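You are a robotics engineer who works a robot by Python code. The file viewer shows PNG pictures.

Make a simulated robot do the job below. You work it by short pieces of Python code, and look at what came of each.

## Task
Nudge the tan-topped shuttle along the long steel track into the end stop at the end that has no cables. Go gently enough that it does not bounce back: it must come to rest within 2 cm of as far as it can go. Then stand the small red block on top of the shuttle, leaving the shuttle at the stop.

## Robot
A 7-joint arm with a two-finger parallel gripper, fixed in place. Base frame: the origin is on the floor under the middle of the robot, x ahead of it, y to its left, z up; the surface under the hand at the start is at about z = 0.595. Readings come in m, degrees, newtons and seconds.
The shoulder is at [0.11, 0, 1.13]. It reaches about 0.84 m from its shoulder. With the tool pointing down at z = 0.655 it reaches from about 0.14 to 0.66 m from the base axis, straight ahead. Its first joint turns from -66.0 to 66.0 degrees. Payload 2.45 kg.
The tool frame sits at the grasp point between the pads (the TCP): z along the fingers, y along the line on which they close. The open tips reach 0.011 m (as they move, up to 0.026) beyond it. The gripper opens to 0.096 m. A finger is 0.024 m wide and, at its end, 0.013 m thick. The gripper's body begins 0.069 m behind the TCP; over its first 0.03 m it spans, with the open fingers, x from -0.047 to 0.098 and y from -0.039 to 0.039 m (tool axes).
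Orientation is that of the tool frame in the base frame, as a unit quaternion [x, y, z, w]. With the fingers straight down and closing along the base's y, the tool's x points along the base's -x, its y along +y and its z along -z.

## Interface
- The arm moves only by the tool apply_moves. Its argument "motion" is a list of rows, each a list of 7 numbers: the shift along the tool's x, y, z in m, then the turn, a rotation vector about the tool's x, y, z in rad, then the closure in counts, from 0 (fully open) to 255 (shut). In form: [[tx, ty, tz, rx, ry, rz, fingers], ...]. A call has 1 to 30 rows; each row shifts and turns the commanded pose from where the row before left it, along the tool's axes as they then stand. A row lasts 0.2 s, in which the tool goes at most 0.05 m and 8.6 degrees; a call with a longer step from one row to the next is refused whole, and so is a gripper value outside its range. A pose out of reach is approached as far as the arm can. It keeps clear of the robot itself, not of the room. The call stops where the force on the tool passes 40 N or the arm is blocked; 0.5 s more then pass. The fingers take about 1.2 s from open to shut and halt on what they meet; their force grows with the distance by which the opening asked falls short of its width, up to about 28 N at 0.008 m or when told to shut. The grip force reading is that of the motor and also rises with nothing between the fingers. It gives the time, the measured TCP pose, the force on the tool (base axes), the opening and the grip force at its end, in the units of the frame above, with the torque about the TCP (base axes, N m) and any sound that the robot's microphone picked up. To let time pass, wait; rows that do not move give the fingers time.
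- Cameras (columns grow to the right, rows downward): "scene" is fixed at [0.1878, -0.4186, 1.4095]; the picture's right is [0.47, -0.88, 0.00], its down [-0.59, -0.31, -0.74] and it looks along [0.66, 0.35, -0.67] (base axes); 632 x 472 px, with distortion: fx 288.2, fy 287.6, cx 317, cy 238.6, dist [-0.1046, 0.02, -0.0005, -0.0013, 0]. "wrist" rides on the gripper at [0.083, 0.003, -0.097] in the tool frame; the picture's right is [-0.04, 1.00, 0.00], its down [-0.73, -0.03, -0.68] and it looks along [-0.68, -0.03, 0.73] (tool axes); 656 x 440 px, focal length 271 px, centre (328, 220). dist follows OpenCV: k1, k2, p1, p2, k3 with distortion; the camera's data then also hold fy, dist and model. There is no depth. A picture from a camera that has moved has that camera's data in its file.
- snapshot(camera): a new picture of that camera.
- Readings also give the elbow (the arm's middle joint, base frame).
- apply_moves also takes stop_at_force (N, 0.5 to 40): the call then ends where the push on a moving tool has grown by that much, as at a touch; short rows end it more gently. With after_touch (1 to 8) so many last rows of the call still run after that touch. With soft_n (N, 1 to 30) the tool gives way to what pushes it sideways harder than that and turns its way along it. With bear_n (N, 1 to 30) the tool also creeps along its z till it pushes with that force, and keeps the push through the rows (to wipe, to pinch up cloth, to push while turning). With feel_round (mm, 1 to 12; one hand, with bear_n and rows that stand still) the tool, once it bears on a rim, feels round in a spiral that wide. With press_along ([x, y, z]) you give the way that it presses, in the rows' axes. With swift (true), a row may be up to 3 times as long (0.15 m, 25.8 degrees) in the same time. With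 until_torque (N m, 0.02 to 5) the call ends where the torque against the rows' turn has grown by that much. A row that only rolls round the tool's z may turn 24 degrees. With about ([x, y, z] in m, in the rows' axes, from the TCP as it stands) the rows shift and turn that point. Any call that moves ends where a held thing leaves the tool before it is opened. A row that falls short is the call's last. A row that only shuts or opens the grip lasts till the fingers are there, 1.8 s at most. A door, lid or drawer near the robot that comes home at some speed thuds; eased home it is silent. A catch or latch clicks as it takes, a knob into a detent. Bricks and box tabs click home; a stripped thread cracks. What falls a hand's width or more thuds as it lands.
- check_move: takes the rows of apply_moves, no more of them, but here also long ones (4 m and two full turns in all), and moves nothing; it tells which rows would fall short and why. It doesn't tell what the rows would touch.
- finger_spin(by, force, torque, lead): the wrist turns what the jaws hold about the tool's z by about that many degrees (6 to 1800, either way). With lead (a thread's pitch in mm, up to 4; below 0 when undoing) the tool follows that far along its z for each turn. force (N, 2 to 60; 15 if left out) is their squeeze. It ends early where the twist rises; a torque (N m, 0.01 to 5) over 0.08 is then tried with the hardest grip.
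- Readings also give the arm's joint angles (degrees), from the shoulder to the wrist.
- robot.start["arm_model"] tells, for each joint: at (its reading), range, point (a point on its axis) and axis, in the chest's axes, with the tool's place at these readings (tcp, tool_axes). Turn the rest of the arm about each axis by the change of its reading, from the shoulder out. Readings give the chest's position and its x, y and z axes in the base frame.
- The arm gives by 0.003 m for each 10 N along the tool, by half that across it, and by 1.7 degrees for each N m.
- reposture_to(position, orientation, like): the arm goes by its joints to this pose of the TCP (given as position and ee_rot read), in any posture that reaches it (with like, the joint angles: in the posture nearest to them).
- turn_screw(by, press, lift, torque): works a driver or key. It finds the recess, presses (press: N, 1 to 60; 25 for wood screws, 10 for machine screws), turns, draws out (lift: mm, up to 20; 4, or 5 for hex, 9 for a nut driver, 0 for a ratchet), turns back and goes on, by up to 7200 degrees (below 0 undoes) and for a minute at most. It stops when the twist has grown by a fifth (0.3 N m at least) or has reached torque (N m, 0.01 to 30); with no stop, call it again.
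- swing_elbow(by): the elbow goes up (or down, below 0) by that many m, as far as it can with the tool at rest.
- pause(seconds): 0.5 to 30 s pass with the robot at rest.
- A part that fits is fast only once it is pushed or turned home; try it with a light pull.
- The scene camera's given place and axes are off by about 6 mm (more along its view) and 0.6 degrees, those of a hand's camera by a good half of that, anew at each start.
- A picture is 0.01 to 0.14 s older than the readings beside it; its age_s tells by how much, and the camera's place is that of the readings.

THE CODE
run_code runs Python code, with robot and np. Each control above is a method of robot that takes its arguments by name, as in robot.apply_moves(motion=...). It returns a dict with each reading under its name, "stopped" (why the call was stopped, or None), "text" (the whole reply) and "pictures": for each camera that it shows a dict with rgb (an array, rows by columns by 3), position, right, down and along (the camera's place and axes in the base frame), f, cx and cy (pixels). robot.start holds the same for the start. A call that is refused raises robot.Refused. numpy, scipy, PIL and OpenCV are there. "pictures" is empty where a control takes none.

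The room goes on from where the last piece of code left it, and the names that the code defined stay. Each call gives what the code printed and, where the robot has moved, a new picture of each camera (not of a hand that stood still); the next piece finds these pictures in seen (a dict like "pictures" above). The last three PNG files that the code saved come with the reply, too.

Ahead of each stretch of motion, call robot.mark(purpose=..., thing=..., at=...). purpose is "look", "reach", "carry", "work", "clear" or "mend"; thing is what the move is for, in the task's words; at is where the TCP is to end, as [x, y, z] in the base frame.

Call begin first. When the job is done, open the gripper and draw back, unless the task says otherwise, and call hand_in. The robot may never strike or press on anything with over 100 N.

Request:
begin()

```text
The code runs in /workdir/runs/start0.
t: 0.0
position: [0.4676, -0.1249, 1.0943]
ee_rot: [0.0, 1.0, -0.001, 0.0]
wrist_force: [0.5, 0.1, 0.4]
moment: [-0.02, 0.0, -0.03]
finger_gap: 0.0961
gripper_force: 0.2
joint angles: [19.0, 14.3, -0.2, 105.6, 0.1, 60.1, -19.3]
elbow: [0.2116, -0.0355, 1.4358]
chest position: [0.1087, -0.0, 1.1293]
chest axes: [[1.0, 0.0004, 0.0], [-0.0004, 1.0, 0.0], [0.0, 0.0, 1.0]]
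at 0 s; pictures: scene, wrist
```

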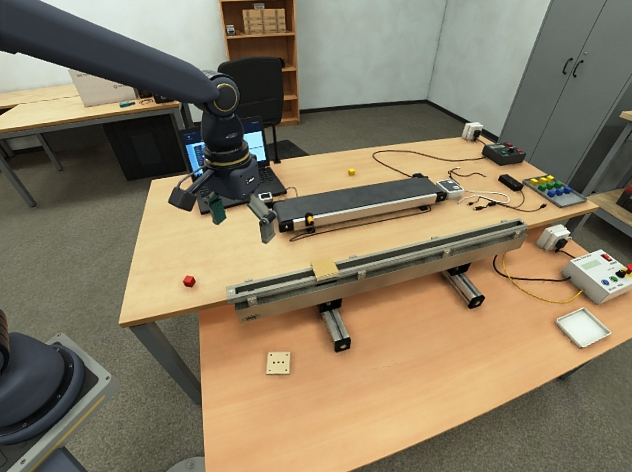

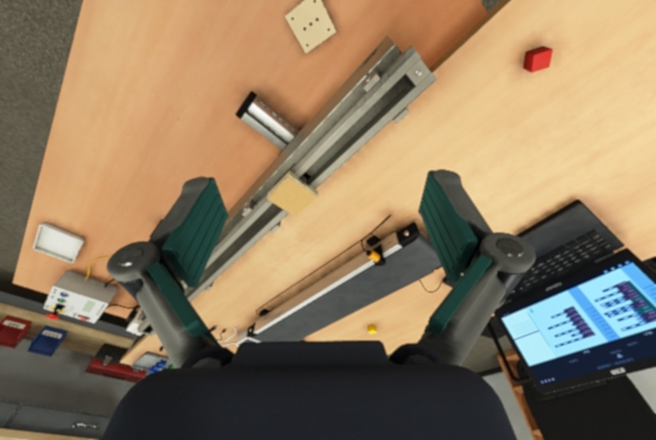

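```python
import cv2
from PIL import Image
print(robot.start.keys())
P=robot.start['pictures']
for k,v in P.items():
    print(k,{a:b for a,b in v.items() if a!='rgb'})
print(robot.start['arm_model'])
def crop(pic,x0,y0,x1,y1,s,name):
    im=pic['rgb'][y0:y1,x0:x1]
    im=cv2.resize(im,None,fx=s,fy=s,interpolation=cv2.INTER_CUBIC)
    Image.fromarray(im).save(name)
crop(P['scene'],160,220,400,390,5,'a.png')
crop(P['scene'],400,160,632,360,5,'b.png')
crop(P['wrist'],220,0,580,260,4,'c.png')
```

```text
dict_keys(['stopped', 'text', 't', 'position', 'ee_rot', 'wrist_force', 'moment', 'finger_gap', 'gripper_force', 'joint angles', 'elbow', 'chest position', 'chest axes', 'pictures', 'arm_model'])
scene {'position': array([ 0.1878, -0.4186,  1.4095]), 'right': array([ 0.4696, -0.8829,  0.    ]), 'down': array([-0.5906, -0.3141, -0.7433]), 'along': array([ 0.6562,  0.3491, -0.6689]), 'f': 288.2, 'cx': 317.0, 'cy': 238.6, 'fy': 287.6, 'dist': array([-0.1046,  0.02  , -0.0005, -0.0013,  0.    ]), 'model': 'radial', 'age_s': 0.028}
wrist {'position': array([ 0.3844, -0.119 ,  1.1909]), 'right': array([ 3.910e-02,  9.992e-01, -2.000e-04]), 'down': array([ 0.7343, -0.0287,  0.6782]), 'along': array([ 0.6777, -0.0267, -0.7348]), 'f': 271.3, 'cx': 328.0, 'cy': 220.0, 'age_s': 0.057}
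{'at': [19.02, 14.3, -0.23, 105.63, 0.06, 60.07, -19.3], 'range': [[-64.0, 64.0], [-84.0, 118.0], [-147.0, 147.0], [2.0, 147.0], [-164.0, 164.0], [-115.0, 115.0], [-172.0, 172.0]], 'point': [[0.0, 0.0, -0.116], [0.0, 0.0, 0.0], [0.0226, -0.0078, 0.0937], [0.1007, -0.0348, 0.3055], [0.1917, -0.0666, 0.2821], [0.3573, -0.1245, 0.1811], [0.3573, -0.1245, 0.1161]], 'axis': [[0.0, 0.0, -1.0], [0.3259, 0.9454, 0.0], [0.2335, -0.0805, 0.969], [0.3296, 0.9441, -0.001], [0.8181, -0.2861, -0.4989], [0.3301, 0.9439, 0.0], [-0.0001, 0.0, -1.0]], 'slides': [False, False, False, False, False, False, False], 'tcp': [0.3572, -0.1245, -0.0355], 'tool_axes': [[-1.0, -0.0004, 0.0001], [-0.0004, 1.0, 0.0], [-0.0001, 0.0, -1.0]]}
at 0 s; pictures: a.png, b.png, c.png
```

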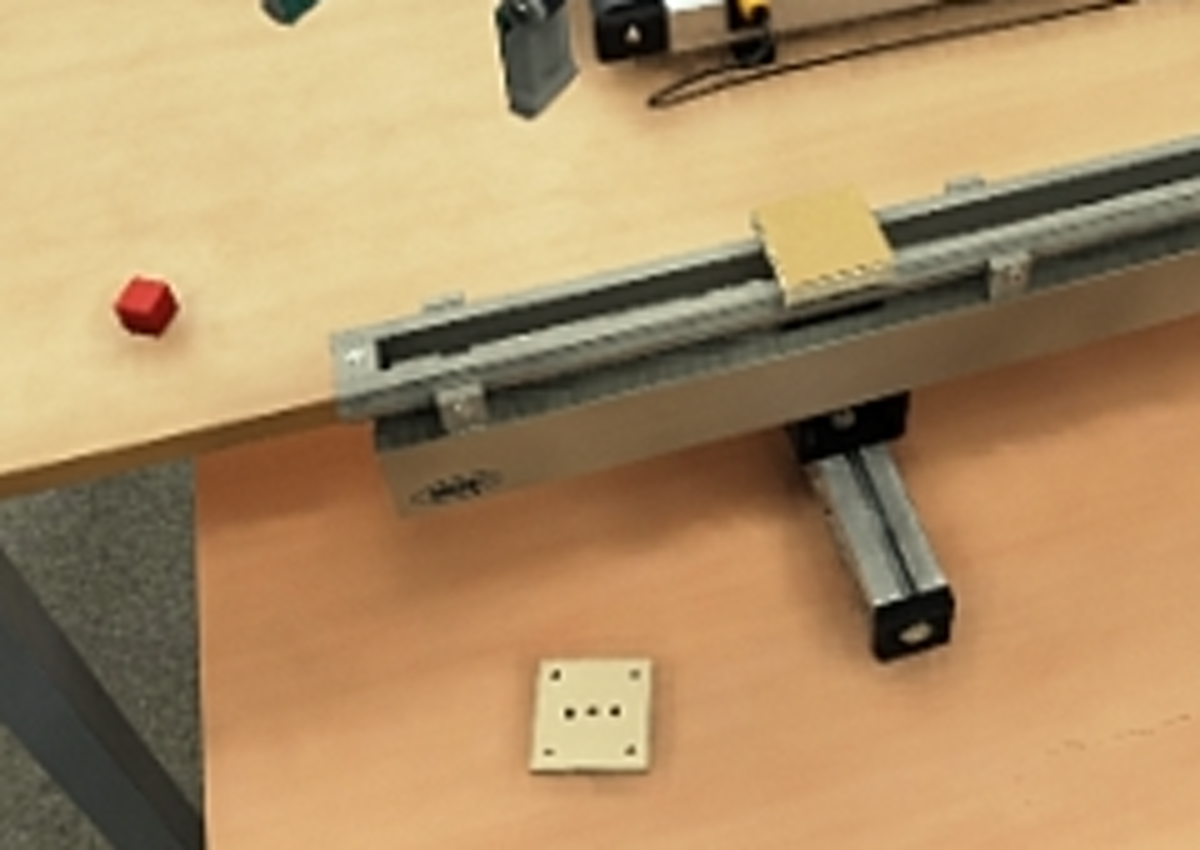

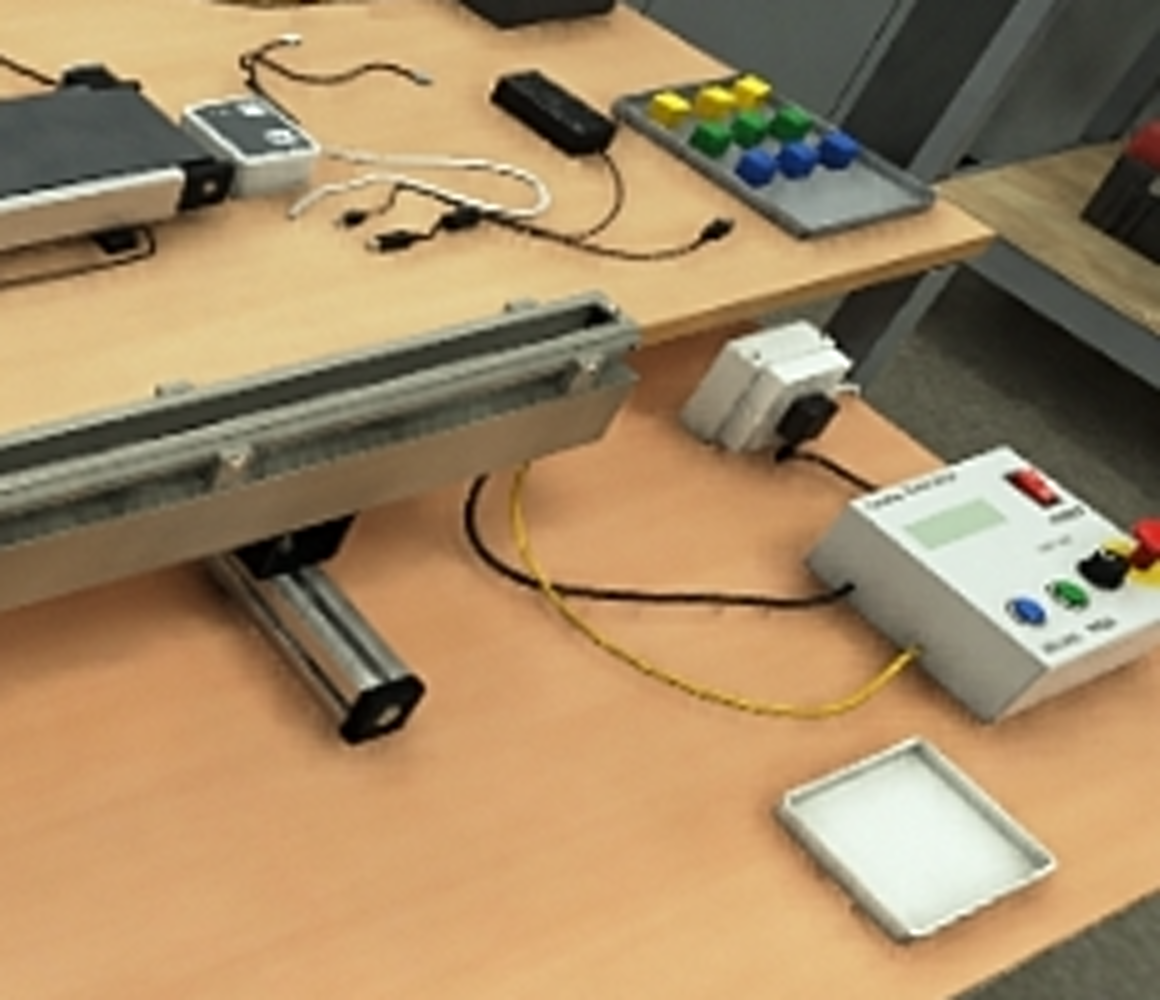

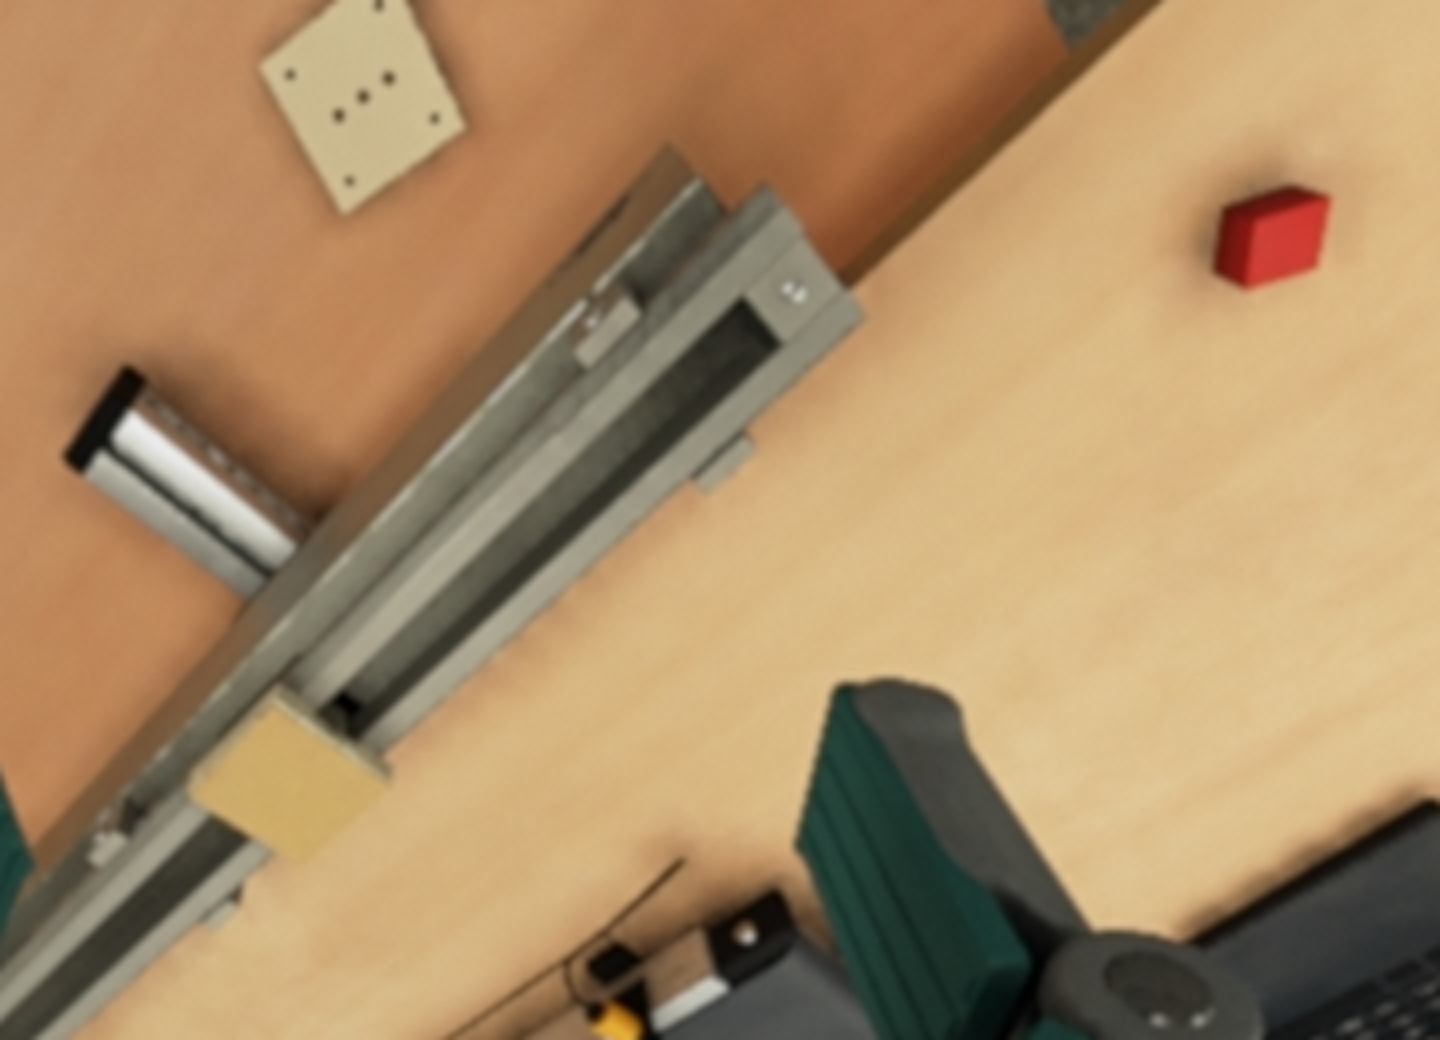

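```python
from scipy.spatial.transform import Rotation as Rot
np.set_printoptions(precision=4,suppress=True)
def ray(pic,u,v):
    K=np.array([[pic['f'],0,pic['cx']],[0,pic.get('fy',pic['f']),pic['cy']],[0,0,1]])
    d=pic.get('dist',None)
    if d is None: d=np.zeros(5)
    n=cv2.undistortPointsIter(np.array([[[u,v]]],float),K,np.array(d,float),None,None,(cv2.TERM_CRITERIA_COUNT|cv2.TERM_CRITERIA_EPS,50,1e-9))[0,0]
    r=n[0]*np.array(pic['right'])+n[1]*np.array(pic['down'])+np.array(pic['along'])
    return np.array(pic['position']),r/np.linalg.norm(r)
def proj(pic,p):
    K=np.array([[pic['f'],0,pic['cx']],[0,pic.get('fy',pic['f']),pic['cy']],[0,0,1]])
    d=pic.get('dist',None)
    if d is None: d=np.zeros(5)
    q=np.array(p)-pic['position']
    c=np.array([q@pic['right'],q@pic['down'],q@pic['along']])
    return cv2.projectPoints(c[None],np.zeros(3),np.zeros(3),K,np.array(d,float))[0][0,0]
def tri(*rs):
    A=np.zeros((3,3));b=np.zeros(3)
    for o,d in rs:
        M=np.eye(3)-np.outer(d,d);A+=M;b+=M@o
    p=np.linalg.solve(A,b)
    return p,[round(float(np.linalg.norm(np.cross(p-o,d))),4) for o,d in rs]
def onz(r,z):
    o,d=r;return o+d*(z-o[2])/d[2]
def cp(x,y,x0,y0,s): return (x0+(x+.5)/s-.5,y0+(y+.5)/s-.5)
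S=lambda x,y: ray(P['scene'],*cp(x,y,160,220,5))
W=lambda x,y: ray(P['wrist'],*cp(x,y,220,0,4))
pairs={'sh1':((752,212),(388,782)),'sh2':((856,187),(300,864)),'sh3':((895,260),(190,785)),'sh4':((786,290),(275,700)),
'screw':((357,357),(793,292)),'endfar':((331,334),(862,315)),'endnear':((343,398),(768,188)),
'slot1':((378,341),(780,342)),'slot2':((382,370),(745,298)),
'plate c':((592,711),(363,96)),'plate1':((653,659),(345,214)),'plate2':((540,659),(466,128)),'plate3':((648,772),(260,66)),
'red':((146,296),(1288,243))}
for k,(a,b) in pairs.items(): print(k,*tri(S(*a),W(*b)))
crop(P['scene'],175,268,205,296,25,'a.png')
crop(P['wrist'],515,38,561,80,20,'b.png')
crop(P['scene'],295,245,355,300,16,'c.png')
```

```text
sh1 [ 0.6548 -0.1483  0.8377] [0.0005, 0.0005]
sh2 [ 0.6988 -0.1898  0.8373] [0.0007, 0.0007]
sh3 [ 0.6587 -0.2311  0.8348] [0.0032, 0.0032]
sh4 [ 0.616  -0.1897  0.8351] [0.001, 0.001]
screw [ 0.4822 -0.0127  0.8232] [0.0006, 0.0006]
endfar [0.49   0.0118 0.8192] [0.0002, 0.0002]
endnear [ 0.454  -0.0278  0.831 ] [0.002, 0.002]
slot1 [ 0.4975 -0.013   0.8196] [0.0005, 0.0005]
slot2 [ 0.4847 -0.0257  0.8177] [0.0005, 0.0005]
plate c [ 0.4523 -0.1525  0.6171] [0.0008, 0.0008]
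plate1 [ 0.4972 -0.1649  0.6129] [0.001, 0.001]
plate2 [ 0.4654 -0.1081  0.6153] [0.0003, 0.0003]
plate3 [ 0.4408 -0.1965  0.6077] [0.0004, 0.0004]
red [0.4925 0.1828 0.7494] [0.0008, 0.0008]
at 0 s; pictures: a.png, b.png, c.png
```

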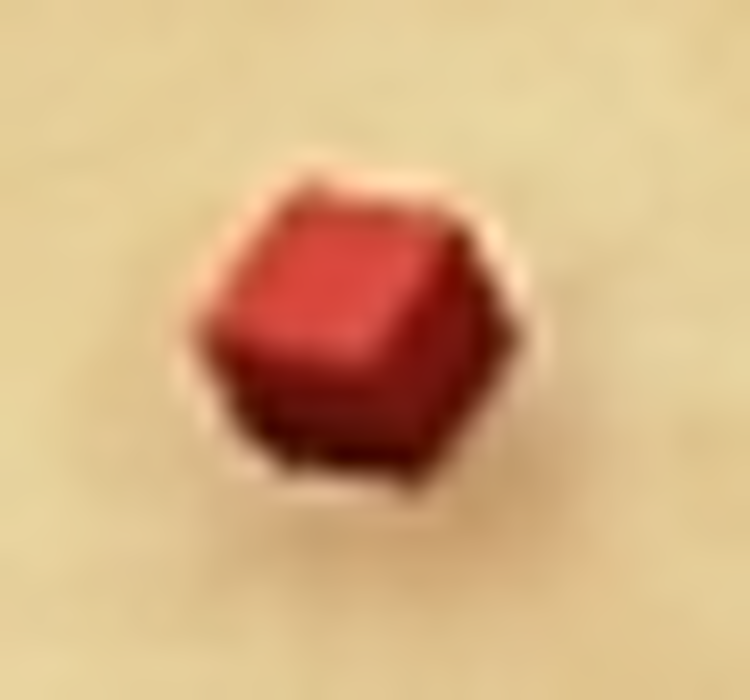

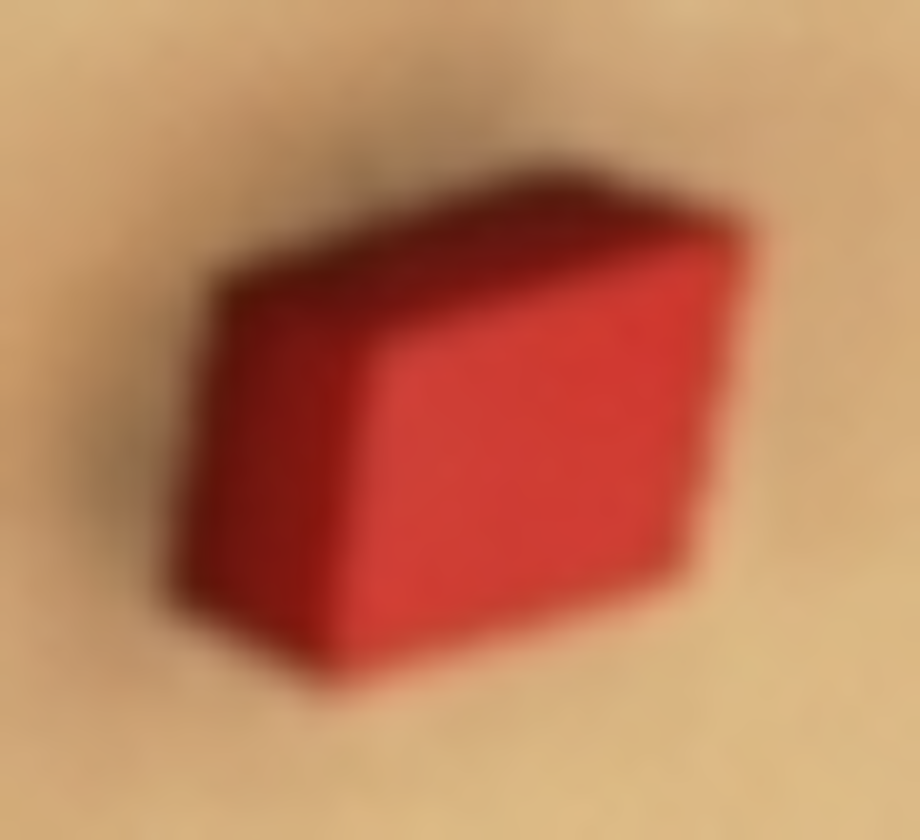

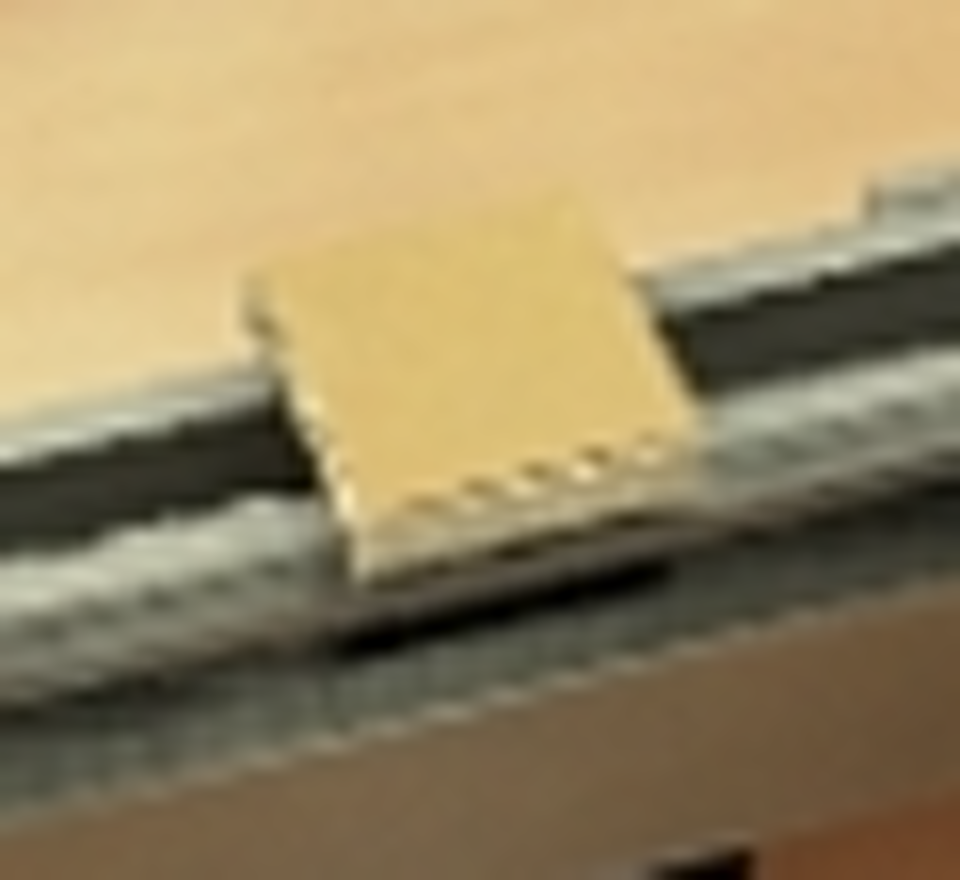

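```python
from scipy.spatial.transform import Slerp
from scipy.interpolate import CubicSpline
last=robot.start
def pose(r): return np.array(r['position'],float),Rot.from_quat(r['ee_rot'])
def ori(yaw,lean=0):
    # yaw: heading of the tool's x (deg); lean: fingers tip toward -x heading
    a=np.radians(yaw);t=np.radians(lean)
    h=np.array([np.cos(a),np.sin(a),0]);up=np.array([0,0,1.])
    x=h*np.cos(t)-up*np.sin(t);z=-h*np.sin(t)-up*np.cos(t)
    return Rot.from_matrix(np.c_[x,np.cross(z,x),z])
def torows(p0,R0,ps,Rs,gs):
    rows=[]
    for p,R,g in zip(ps,Rs,gs):
        rows.append([*map(float,R0.inv().apply(p-p0)),*map(float,(R0.inv()*R).as_rotvec()),float(g)])
        p0,R0=p,R
    return rows
def path(pts,R1,n,g0,g1=None,start=None,gfrac=0.7,rfrac=1.0):
    p0,R0=start or pose(last)
    pts=np.array([p0]+[np.array(p,float) for p in pts])
    d=np.r_[0,np.cumsum(np.linalg.norm(np.diff(pts,axis=0),axis=1))];d/=d[-1]
    t=np.arange(1,n+1)/n;s=0.25*t+0.75*(0.5-0.5*np.cos(np.pi*t))
    ps=CubicSpline(d,pts,bc_type='natural')(s)
    Rs=Slerp([0,1],Rot.concatenate([R0,R1]))(np.clip(s/rfrac,0,1))
    g1=g0 if g1 is None else g1
    gs=np.round(g0+(g1-g0)*np.clip(t/gfrac,0,1))
    return torows(p0,R0,ps,[Rs[i] for i in range(n)],gs)
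def go(rows,**k):
    global last
    last=robot.apply_moves(motion=rows,**k);print(last['text']);return last
for lean in (0,8,12,15):
    R1=ori(134.7,lean)
    rows=path([(0.64,-0.18,0.92),(0.695,-0.23,0.885),(0.70,-0.235,0.85)],R1,20,0,255,rfrac=0.7)
    print(lean,robot.check_move(motion=rows)['text'])
```

```text
0 would fall short: row 16, 17, 19 (row 16: the arm is stretched; short by 0.003 m and 0.0 degrees; no clear posture reaches the last pose from here; it does with the tool turned by [0.0, -30.0, 0.0] degrees about the base axes)
8 every row is in reach
12 every row is in reach
15 every row is in reach
at 0 s; pictures: scene, wrist
```

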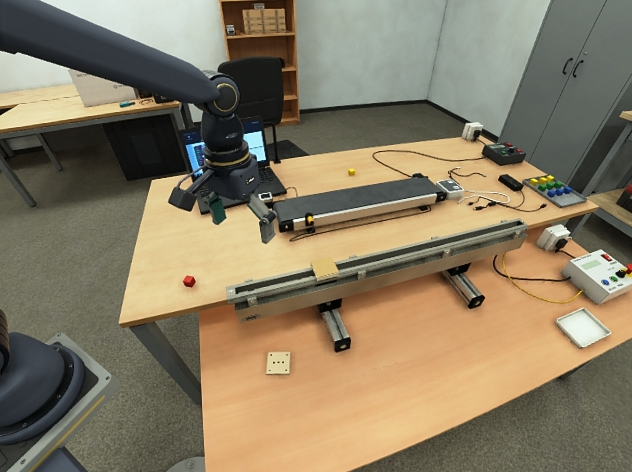

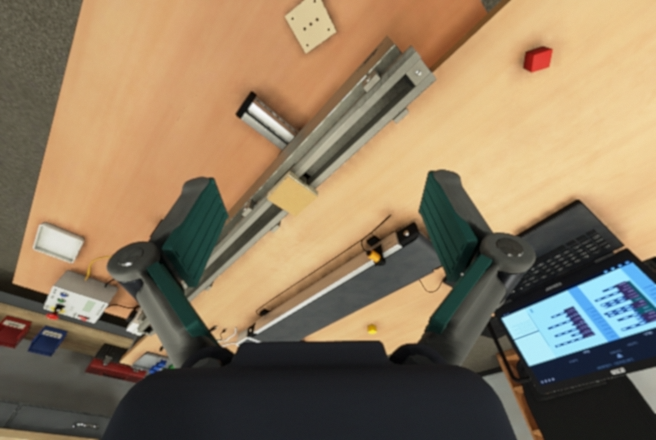

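```python
Rp=ori(134.7,10)
robot.mark(purpose='reach',thing='tan-topped shuttle',at=[0.697,-0.231,0.85])
r1=go(path([(0.645,-0.182,0.925)],Rp,10,0,255,gfrac=0.8))
```

```text
t: 2.4
position: [0.6436, -0.1838, 0.9244]
ee_rot: [0.383, 0.92, -0.032, 0.077]
wrist_force: [-0.8, -1.3, -0.8]
moment: [-0.01, -0.01, -0.01]
finger_gap: 0.0
gripper_force: 20.9
joint angles: [11.0, 54.8, -11.1, 72.9, 6.4, 44.5, 24.2]
elbow: [0.3842, -0.0609, 1.2921]
joints allow a turn about the tool's z of: [170.0, -230.0]
chest position: [0.1087, -0.0, 1.1293]
chest axes: [[1.0, 0.0, 0.0], [0.0, 1.0, 0.0], [0.0, 0.0, 1.0]]
at 2 s; pictures: scene, wrist
```

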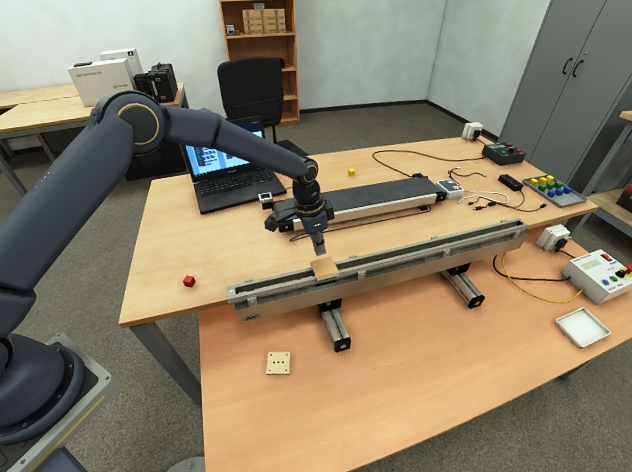

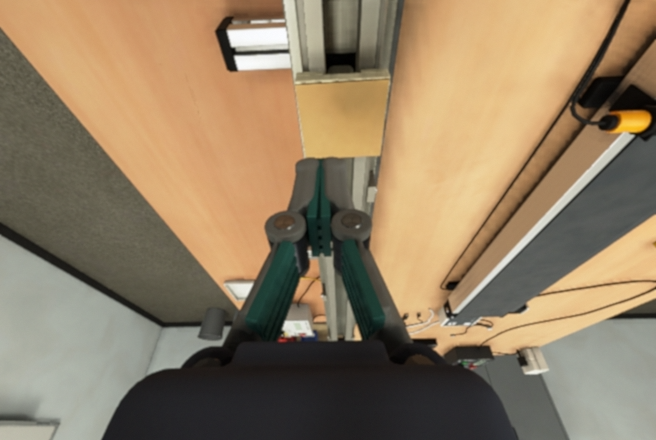

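```python
P1=dict(seen)
print({a:b for a,b in P1['wrist'].items() if a!='rgb'})
crop(P1['wrist'],270,0,420,200,6,'a.png')
crop(P1['scene'],285,210,365,300,12,'b.png')
crop(P['wrist'],255,160,330,225,14,'c.png')
```

```text
{'position': array([ 0.5764, -0.1112,  1.0067]), 'right': array([0.7352, 0.6778, 0.0073]), 'down': array([ 0.41  , -0.4532,  0.7915]), 'along': array([ 0.5398, -0.5789, -0.6111]), 'f': 271.3, 'cx': 328.0, 'cy': 220.0, 'age_s': 0.051}
at 2 s; pictures: a.png, b.png, c.png
```

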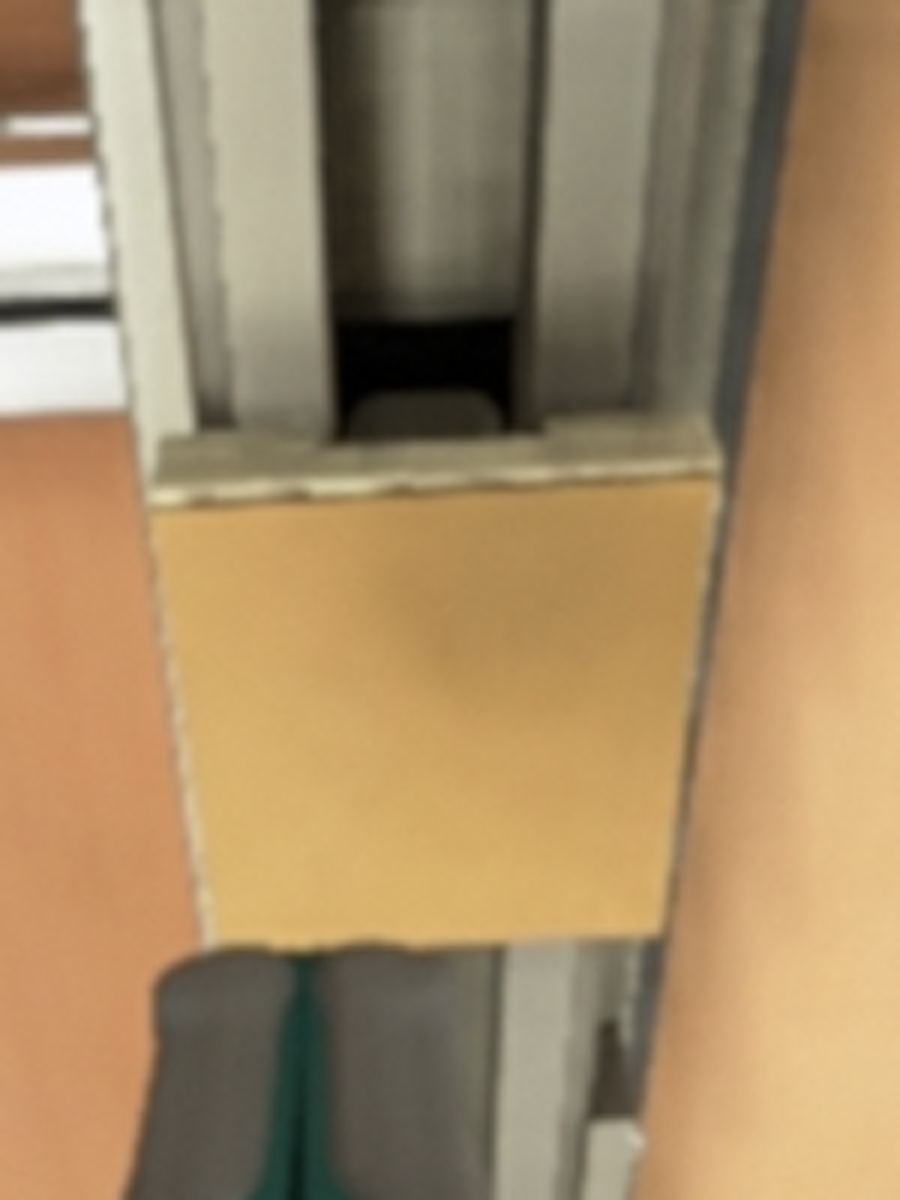

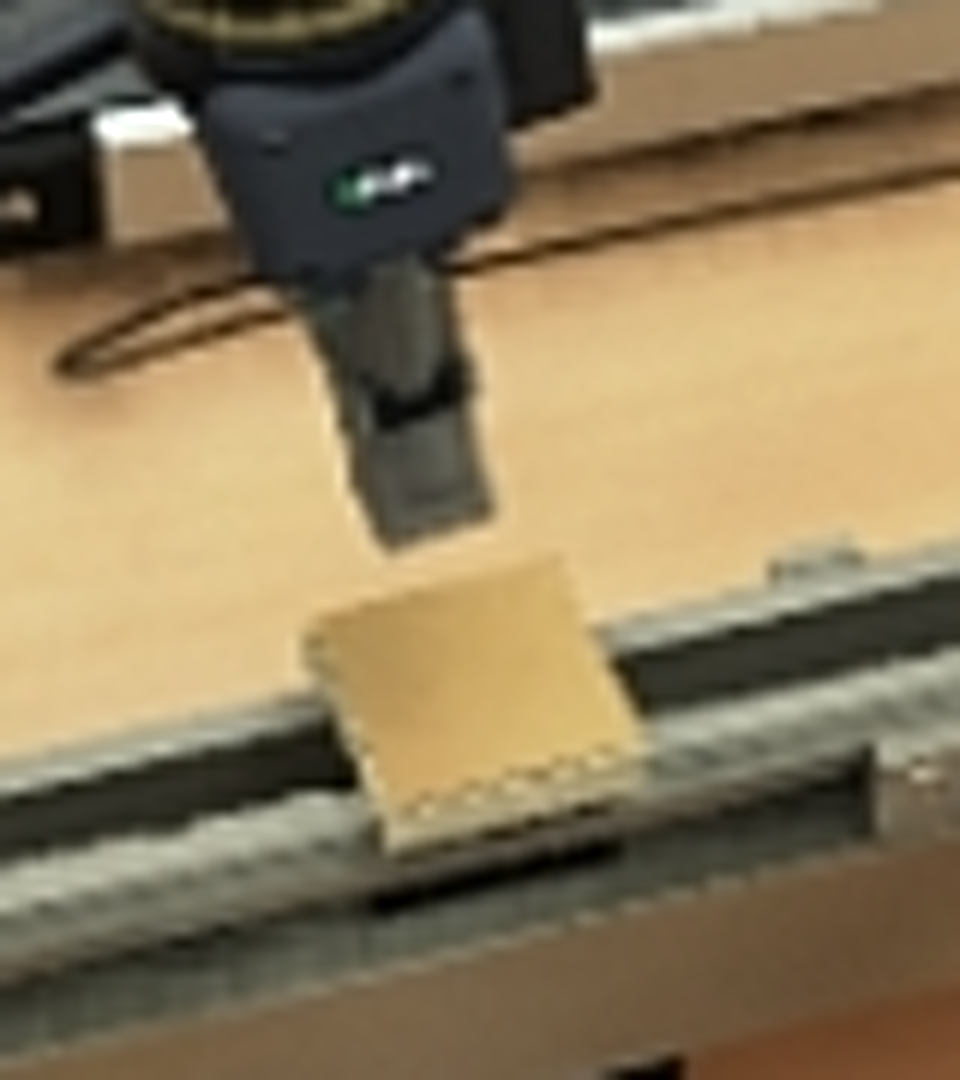

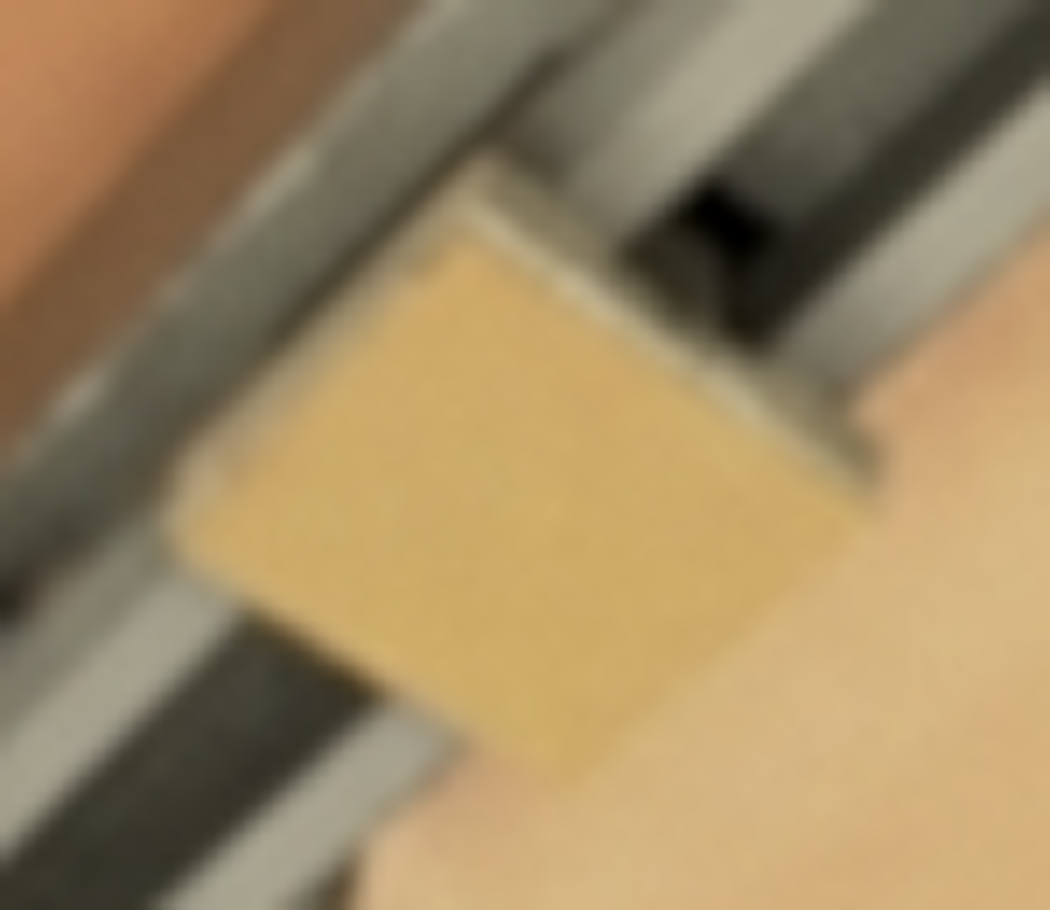

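```python
W1=lambda x,y: ray(P1['wrist'],*cp(x,y,270,0,6))
W0=lambda x,y: ray(P['wrist'],*cp(x,y,255,160,14))
S1=lambda x,y: ray(P1['scene'],*cp(x,y,285,210,12))
c={'sh1':((714,479),(872,512),(308,622)),'sh2':((660,935),(570,790),(560,555)),'sh3':((217,953),(175,535),(645,742)),'sh4':((157,512),(460,228),(390,815))}
for k,(a,b,s) in c.items():
    print(k,tri(W1(*a),W0(*b)),tri(W1(*a),S1(*s)),tri(W1(*a),W0(*b),S1(*s)))
p,R=pose(r1)
for q in ([0.012,0,0.026],[0.012,0,0.02],[-0.012,0,0.026],[0.012,-0.013,0.026],[-0.012,-0.013,0.026],[0,0,0]):
    w=p+R.apply(q)
    a=proj(P1['wrist'],w);s=proj(P1['scene'],w)
    print(q,(a+.5-[270,0])*6-.5,(s+.5-[285,210])*12-.5)
crop(P1['wrist'],190,0,310,100,8,'a.png')
crop(P['wrist'],215,70,335,170,8,'b.png')
crop(P1['scene'],300,285,370,360,12,'c.png')
```

```text
sh1 (array([ 0.665 , -0.1474,  0.8249]), [0.0019, 0.0019]) (array([ 0.6618, -0.1448,  0.8316]), [0.001, 0.001]) (array([ 0.6606, -0.1462,  0.833 ]), [0.0021, 0.0024, 0.001])
sh2 (array([ 0.7134, -0.1918,  0.8198]), [0.0007, 0.0007]) (array([ 0.7064, -0.187 ,  0.832 ]), [0.0021, 0.0021]) (array([ 0.7052, -0.188 ,  0.8322]), [0.0021, 0.0024, 0.0029])
sh3 (array([ 0.6657, -0.2339,  0.8248]), [0.0006, 0.0006]) (array([ 0.6631, -0.2291,  0.8326]), [0.0016, 0.0016]) (array([ 0.6622, -0.2302,  0.8325]), [0.0017, 0.0023, 0.0023])
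sh4 (array([ 0.6225, -0.1917,  0.8244]), [0.0019, 0.0019]) (array([ 0.6208, -0.1879,  0.8301]), [0.0009, 0.0009]) (array([ 0.6201, -0.1894,  0.8309]), [0.0022, 0.0027, 0.0011])
[0.012, 0, 0.026] [340.2258 959.1933] [386.2383 537.4423]
[0.012, 0, 0.02] [339.9591 996.4296] [381.6285 518.3591]
[-0.012, 0, 0.026] [ 350.7549 1181.0676] [494.2863 500.9101]
[0.012, -0.013, 0.026] [189.0573 964.3149] [404.4081 580.1114]
[-0.012, -0.013, 0.026] [ 215.3311 1185.1952] [513.7683 542.9655]
[0, 0, 0] [ 345.3908 1263.1819] [421.4157 434.4687]
at 2 s; pictures: a.png, b.png, c.png
```

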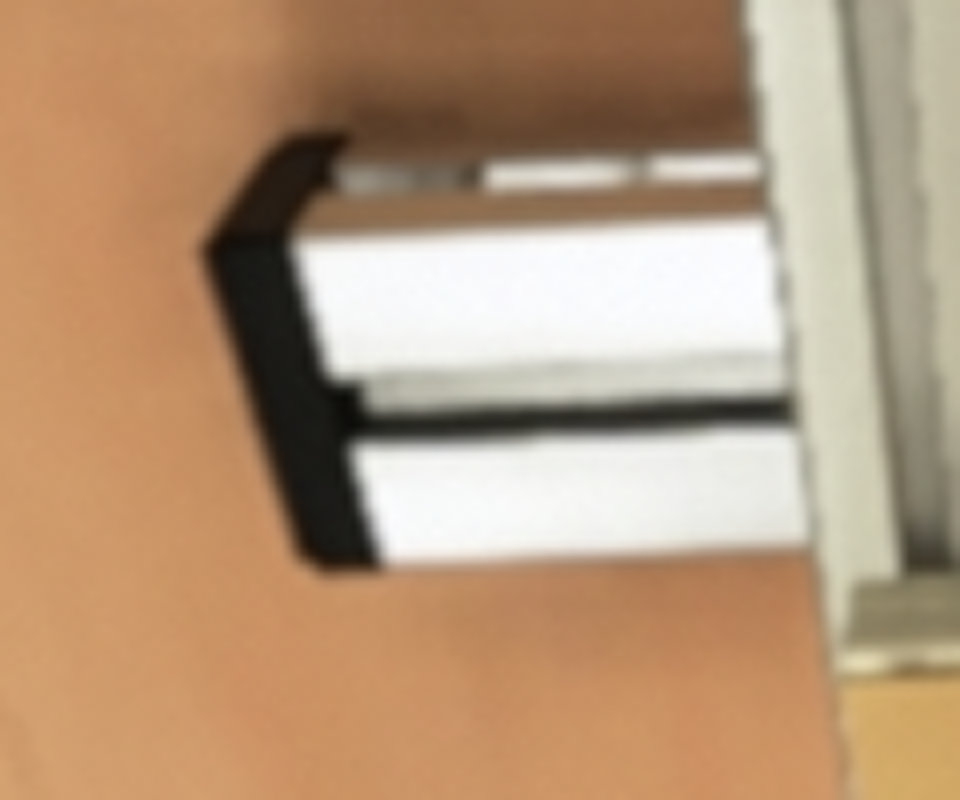

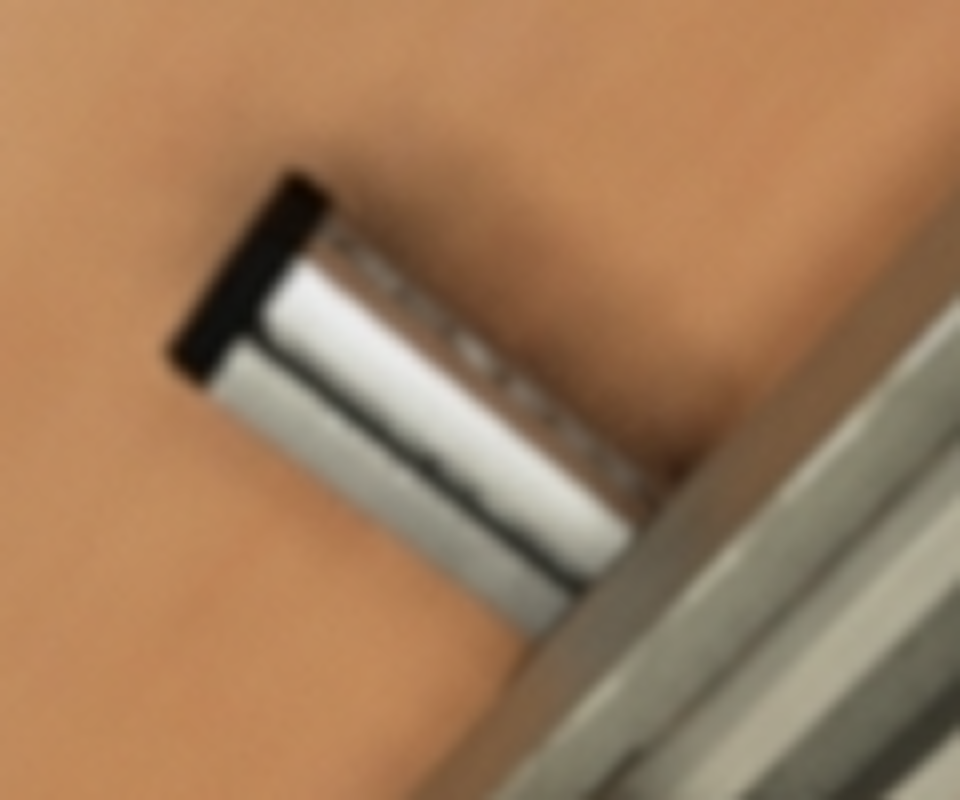

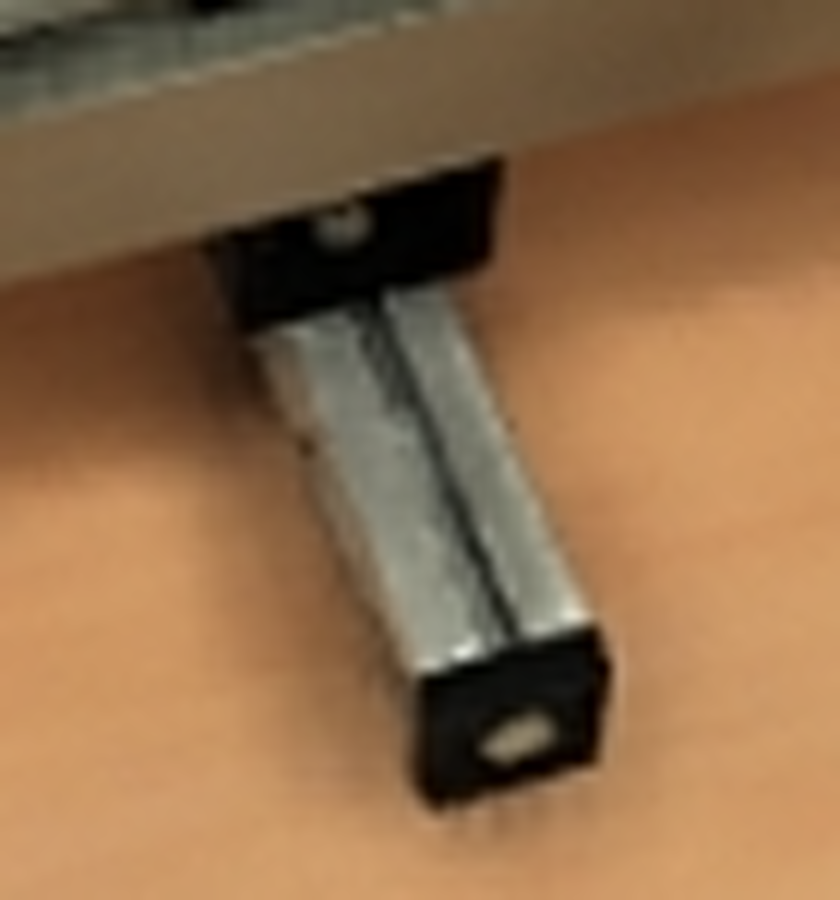

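```python
from scipy.optimize import least_squares
views={'S':(P['scene'],None),'W0':(P['wrist'],pose(robot.start)),'W1':(P1['wrist'],pose(r1))}
def corr(name,x):
    pic,tp=views[name]
    q={k:v for k,v in pic.items() if k!='rgb'}
    B=np.c_[pic['right'],pic['down'],pic['along']]
    U,_,Vt=np.linalg.svd(B);B=U@Vt
    d=x[0:6] if tp is None else x[6:12]
    q['position']=pic['position']+B@d[:3]
    B2=B@Rot.from_rotvec(d[3:]).as_matrix()
    q['right'],q['down'],q['along']=B2.T
    return q
obs={}
def add(k,v,uv,s=0.6): obs.setdefault(k,[]).append((v,np.array(uv,float),s))
for k,(a,b,s) in c.items():
    add(k,'W1',cp(*a,270,0,6),.4);add(k,'W0',cp(*b,255,160,14));add(k,'S',cp(*s,285,210,12))
for k in ['screw','endfar','slot1','slot2','plate c','plate1','plate2','plate3','red']:
    add(k,'S',cp(*pairs[k][0],160,220,5));add(k,'W0',cp(*pairs[k][1],220,0,4))
add('legA','W1',cp(292,240,190,0,8));add('legA','W0',cp(303,262,215,70,8));add('legA','S',cp(418,678,300,285,12))
add('legB','W1',cp(382,566,190,0,8));add('legB','W0',cp(207,386,215,70,8));add('legB','S',cp(592,620,300,285,12))
for k,a,b in [('h1',(570,713),(388,78)),('h2',(615,711),(339,116)),('h3',(556,675),(434,118)),('h4',(635,674),(349,181)),('h5',(630,750),(290,74))]:
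    add(k,'S',cp(*a,160,220,5),.4);add(k,'W0',cp(*b,220,0,4),.4)
add('yel','S',(351.7,172.3),1);add('yel','W0',(371.5,328.7),1)
def fit(tablez=None):
    keys=list(obs)
    x0=np.r_[np.zeros(12),0.025,np.concatenate([tri(*[ray(views[v][0],*uv) for v,uv,s in obs[k]])[0] for k in keys])]
    def res(x):
        C={v:corr(v,x) for v in views};r=[]
        for i,k in enumerate(keys):
            for v,uv,s in obs[k]: r+=list((proj(C[v],x[13+3*i:16+3*i])-uv)/s)
        r+=list(x[0:3]/[.004,.004,.007])+list(x[3:6]/np.radians(.45))+list(x[6:9]/[.0025,.0025,.004])+list(x[9:12]/np.radians(.3))
        L=x[12];r.append((L-.025)/.001)
        p,R=views['W1'][1]
        r+=list((proj(C['W1'],p+R.apply([.011,0,L]))-cp(303,953,270,0,6))/[.4,1.2])
        r.append((proj(C['W1'],p+R.apply([.011,0,0.005]))[0]-cp(297,1150,270,0,6)[0])/.4)
        r+=list((proj(C['S'],p+R.apply([.011,-.008,L]))-cp(392,552,285,210,12))/1.)
        r+=list((proj(C['S'],p+R.apply([-.011,-.008,L]))-cp(495,517,285,210,12))/1.)
        X={k:x[13+3*i:16+3*i] for i,k in enumerate(keys)}
        for g in (['sh1','sh2','sh3','sh4'],['plate c','plate1','plate2','plate3','h1','h2','h3','h4','h5'],['legA','legB'],['slot1','slot2','endfar']):
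            z=np.array([X[k][2] for k in g]);r+=list((z-z.mean())/.0005)
        if tablez: r.append((X['plate c'][2]-tablez)/.004)
        return np.array(r)
    s=least_squares(res,x0,x_scale=0.01)
    cov=np.linalg.inv(s.jac.T@s.jac);sd=np.sqrt(np.diag(cov))
    print('cost',s.cost,len(s.fun)-len(x0),s.x[:13])
    for i,k in enumerate(keys): print(k,s.x[13+3*i:16+3*i],sd[13+3*i:16+3*i])
    return s.x,{k:s.x[13+3*i:16+3*i] for i,k in enumerate(keys)}
xa,X=fit()
xb,Xb=fit(0.602)
```

```text
cost 8.461473929749284 58 [ 0.0017  0.0013 -0.0018  0.0004  0.0003 -0.0005  0.0032  0.001   0.0027
 -0.0023  0.0001 -0.0023  0.0249]
sh1 [ 0.6666 -0.1452  0.8278] [0.001  0.001  0.0022]
sh2 [ 0.7108 -0.1878  0.8279] [0.0014 0.0011 0.0022]
sh3 [ 0.6678 -0.231   0.828 ] [0.0008 0.0012 0.0021]
sh4 [ 0.6248 -0.1885  0.8277] [0.0007 0.0009 0.0021]
screw [ 0.4881 -0.0064  0.8106] [0.0023 0.0025 0.006 ]
endfar [0.4968 0.0187 0.8059] [0.0022 0.0024 0.0047]
slot1 [ 0.5042 -0.0065  0.8059] [0.0022 0.0021 0.0047]
slot2 [ 0.4905 -0.0202  0.8059] [0.0021 0.002  0.0047]
plate c [ 0.4577 -0.1506  0.6004] [0.0018 0.0017 0.0047]
plate1 [ 0.5026 -0.1632  0.6003] [0.0019 0.0016 0.0047]
plate2 [ 0.4709 -0.1053  0.6003] [0.0019 0.0018 0.0047]
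plate3 [ 0.4448 -0.1954  0.6002] [0.0018 0.0016 0.0047]
red [0.4989 0.1958 0.7333] [0.0044 0.0094 0.0126]
legA [ 0.5735 -0.2722  0.6431] [0.0011 0.0012 0.0032]
legB [ 0.6044 -0.304   0.6432] [0.001  0.0013 0.0032]
h1 [ 0.4514 -0.1393  0.6003] [0.0017 0.0016 0.0047]
h2 [ 0.4644 -0.162   0.6004] [0.0017 0.0015 0.0047]
h3 [ 0.4667 -0.1195  0.6003] [0.0018 0.0016 0.0047]
h4 [ 0.4894 -0.1598  0.6003] [0.0017 0.0015 0.0047]
h5 [ 0.4486 -0.182   0.6004] [0.0017 0.0015 0.0047]
yel [1.3298 0.0023 0.7448] [0.0289 0.0073 0.0152]
cost 8.497393543381918 59 [ 0.0016  0.0014 -0.0015  0.0007  0.0002 -0.0004  0.0032  0.001   0.0027
 -0.0023  0.0002 -0.0027  0.0249]
sh1 [ 0.6665 -0.1451  0.828 ] [0.001 0.001 0.002]
sh2 [ 0.7106 -0.1877  0.8281] [0.0013 0.0011 0.002 ]
sh3 [ 0.6678 -0.2309  0.8282] [0.0008 0.0011 0.002 ]
sh4 [ 0.6247 -0.1885  0.8279] [0.0007 0.0009 0.002 ]
screw [ 0.4879 -0.0067  0.8111] [0.0023 0.0023 0.0056]
endfar [0.4966 0.0184 0.8065] [0.0021 0.0022 0.0041]
slot1 [ 0.504  -0.0067  0.8065] [0.0021 0.0019 0.0041]
slot2 [ 0.4903 -0.0204  0.8065] [0.002  0.0018 0.0041]
plate c [ 0.4576 -0.1506  0.6013] [0.0018 0.0017 0.003 ]
plate1 [ 0.5024 -0.1633  0.6012] [0.0018 0.0016 0.0031]
plate2 [ 0.4708 -0.1054  0.6013] [0.0018 0.0018 0.0031]
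plate3 [ 0.4448 -0.1954  0.6012] [0.0017 0.0016 0.0031]
red [0.4985 0.1948 0.7347] [0.0041 0.0085 0.0114]
legA [ 0.5734 -0.2721  0.6435] [0.001  0.0011 0.0028]
legB [ 0.6044 -0.3039  0.6436] [0.001  0.0013 0.0028]
h1 [ 0.4514 -0.1394  0.6012] [0.0017 0.0015 0.0031]
h2 [ 0.4644 -0.162   0.6013] [0.0017 0.0015 0.0031]
h3 [ 0.4666 -0.1196  0.6013] [0.0017 0.0016 0.0031]
h4 [ 0.4892 -0.1598  0.6013] [0.0017 0.0015 0.0031]
h5 [ 0.4485 -0.182   0.6013] [0.0017 0.0015 0.0031]
yel [1.3303 0.0026 0.7446] [0.0289 0.0073 0.0152]
at 2 s; pictures: none, as the robot has not moved
```

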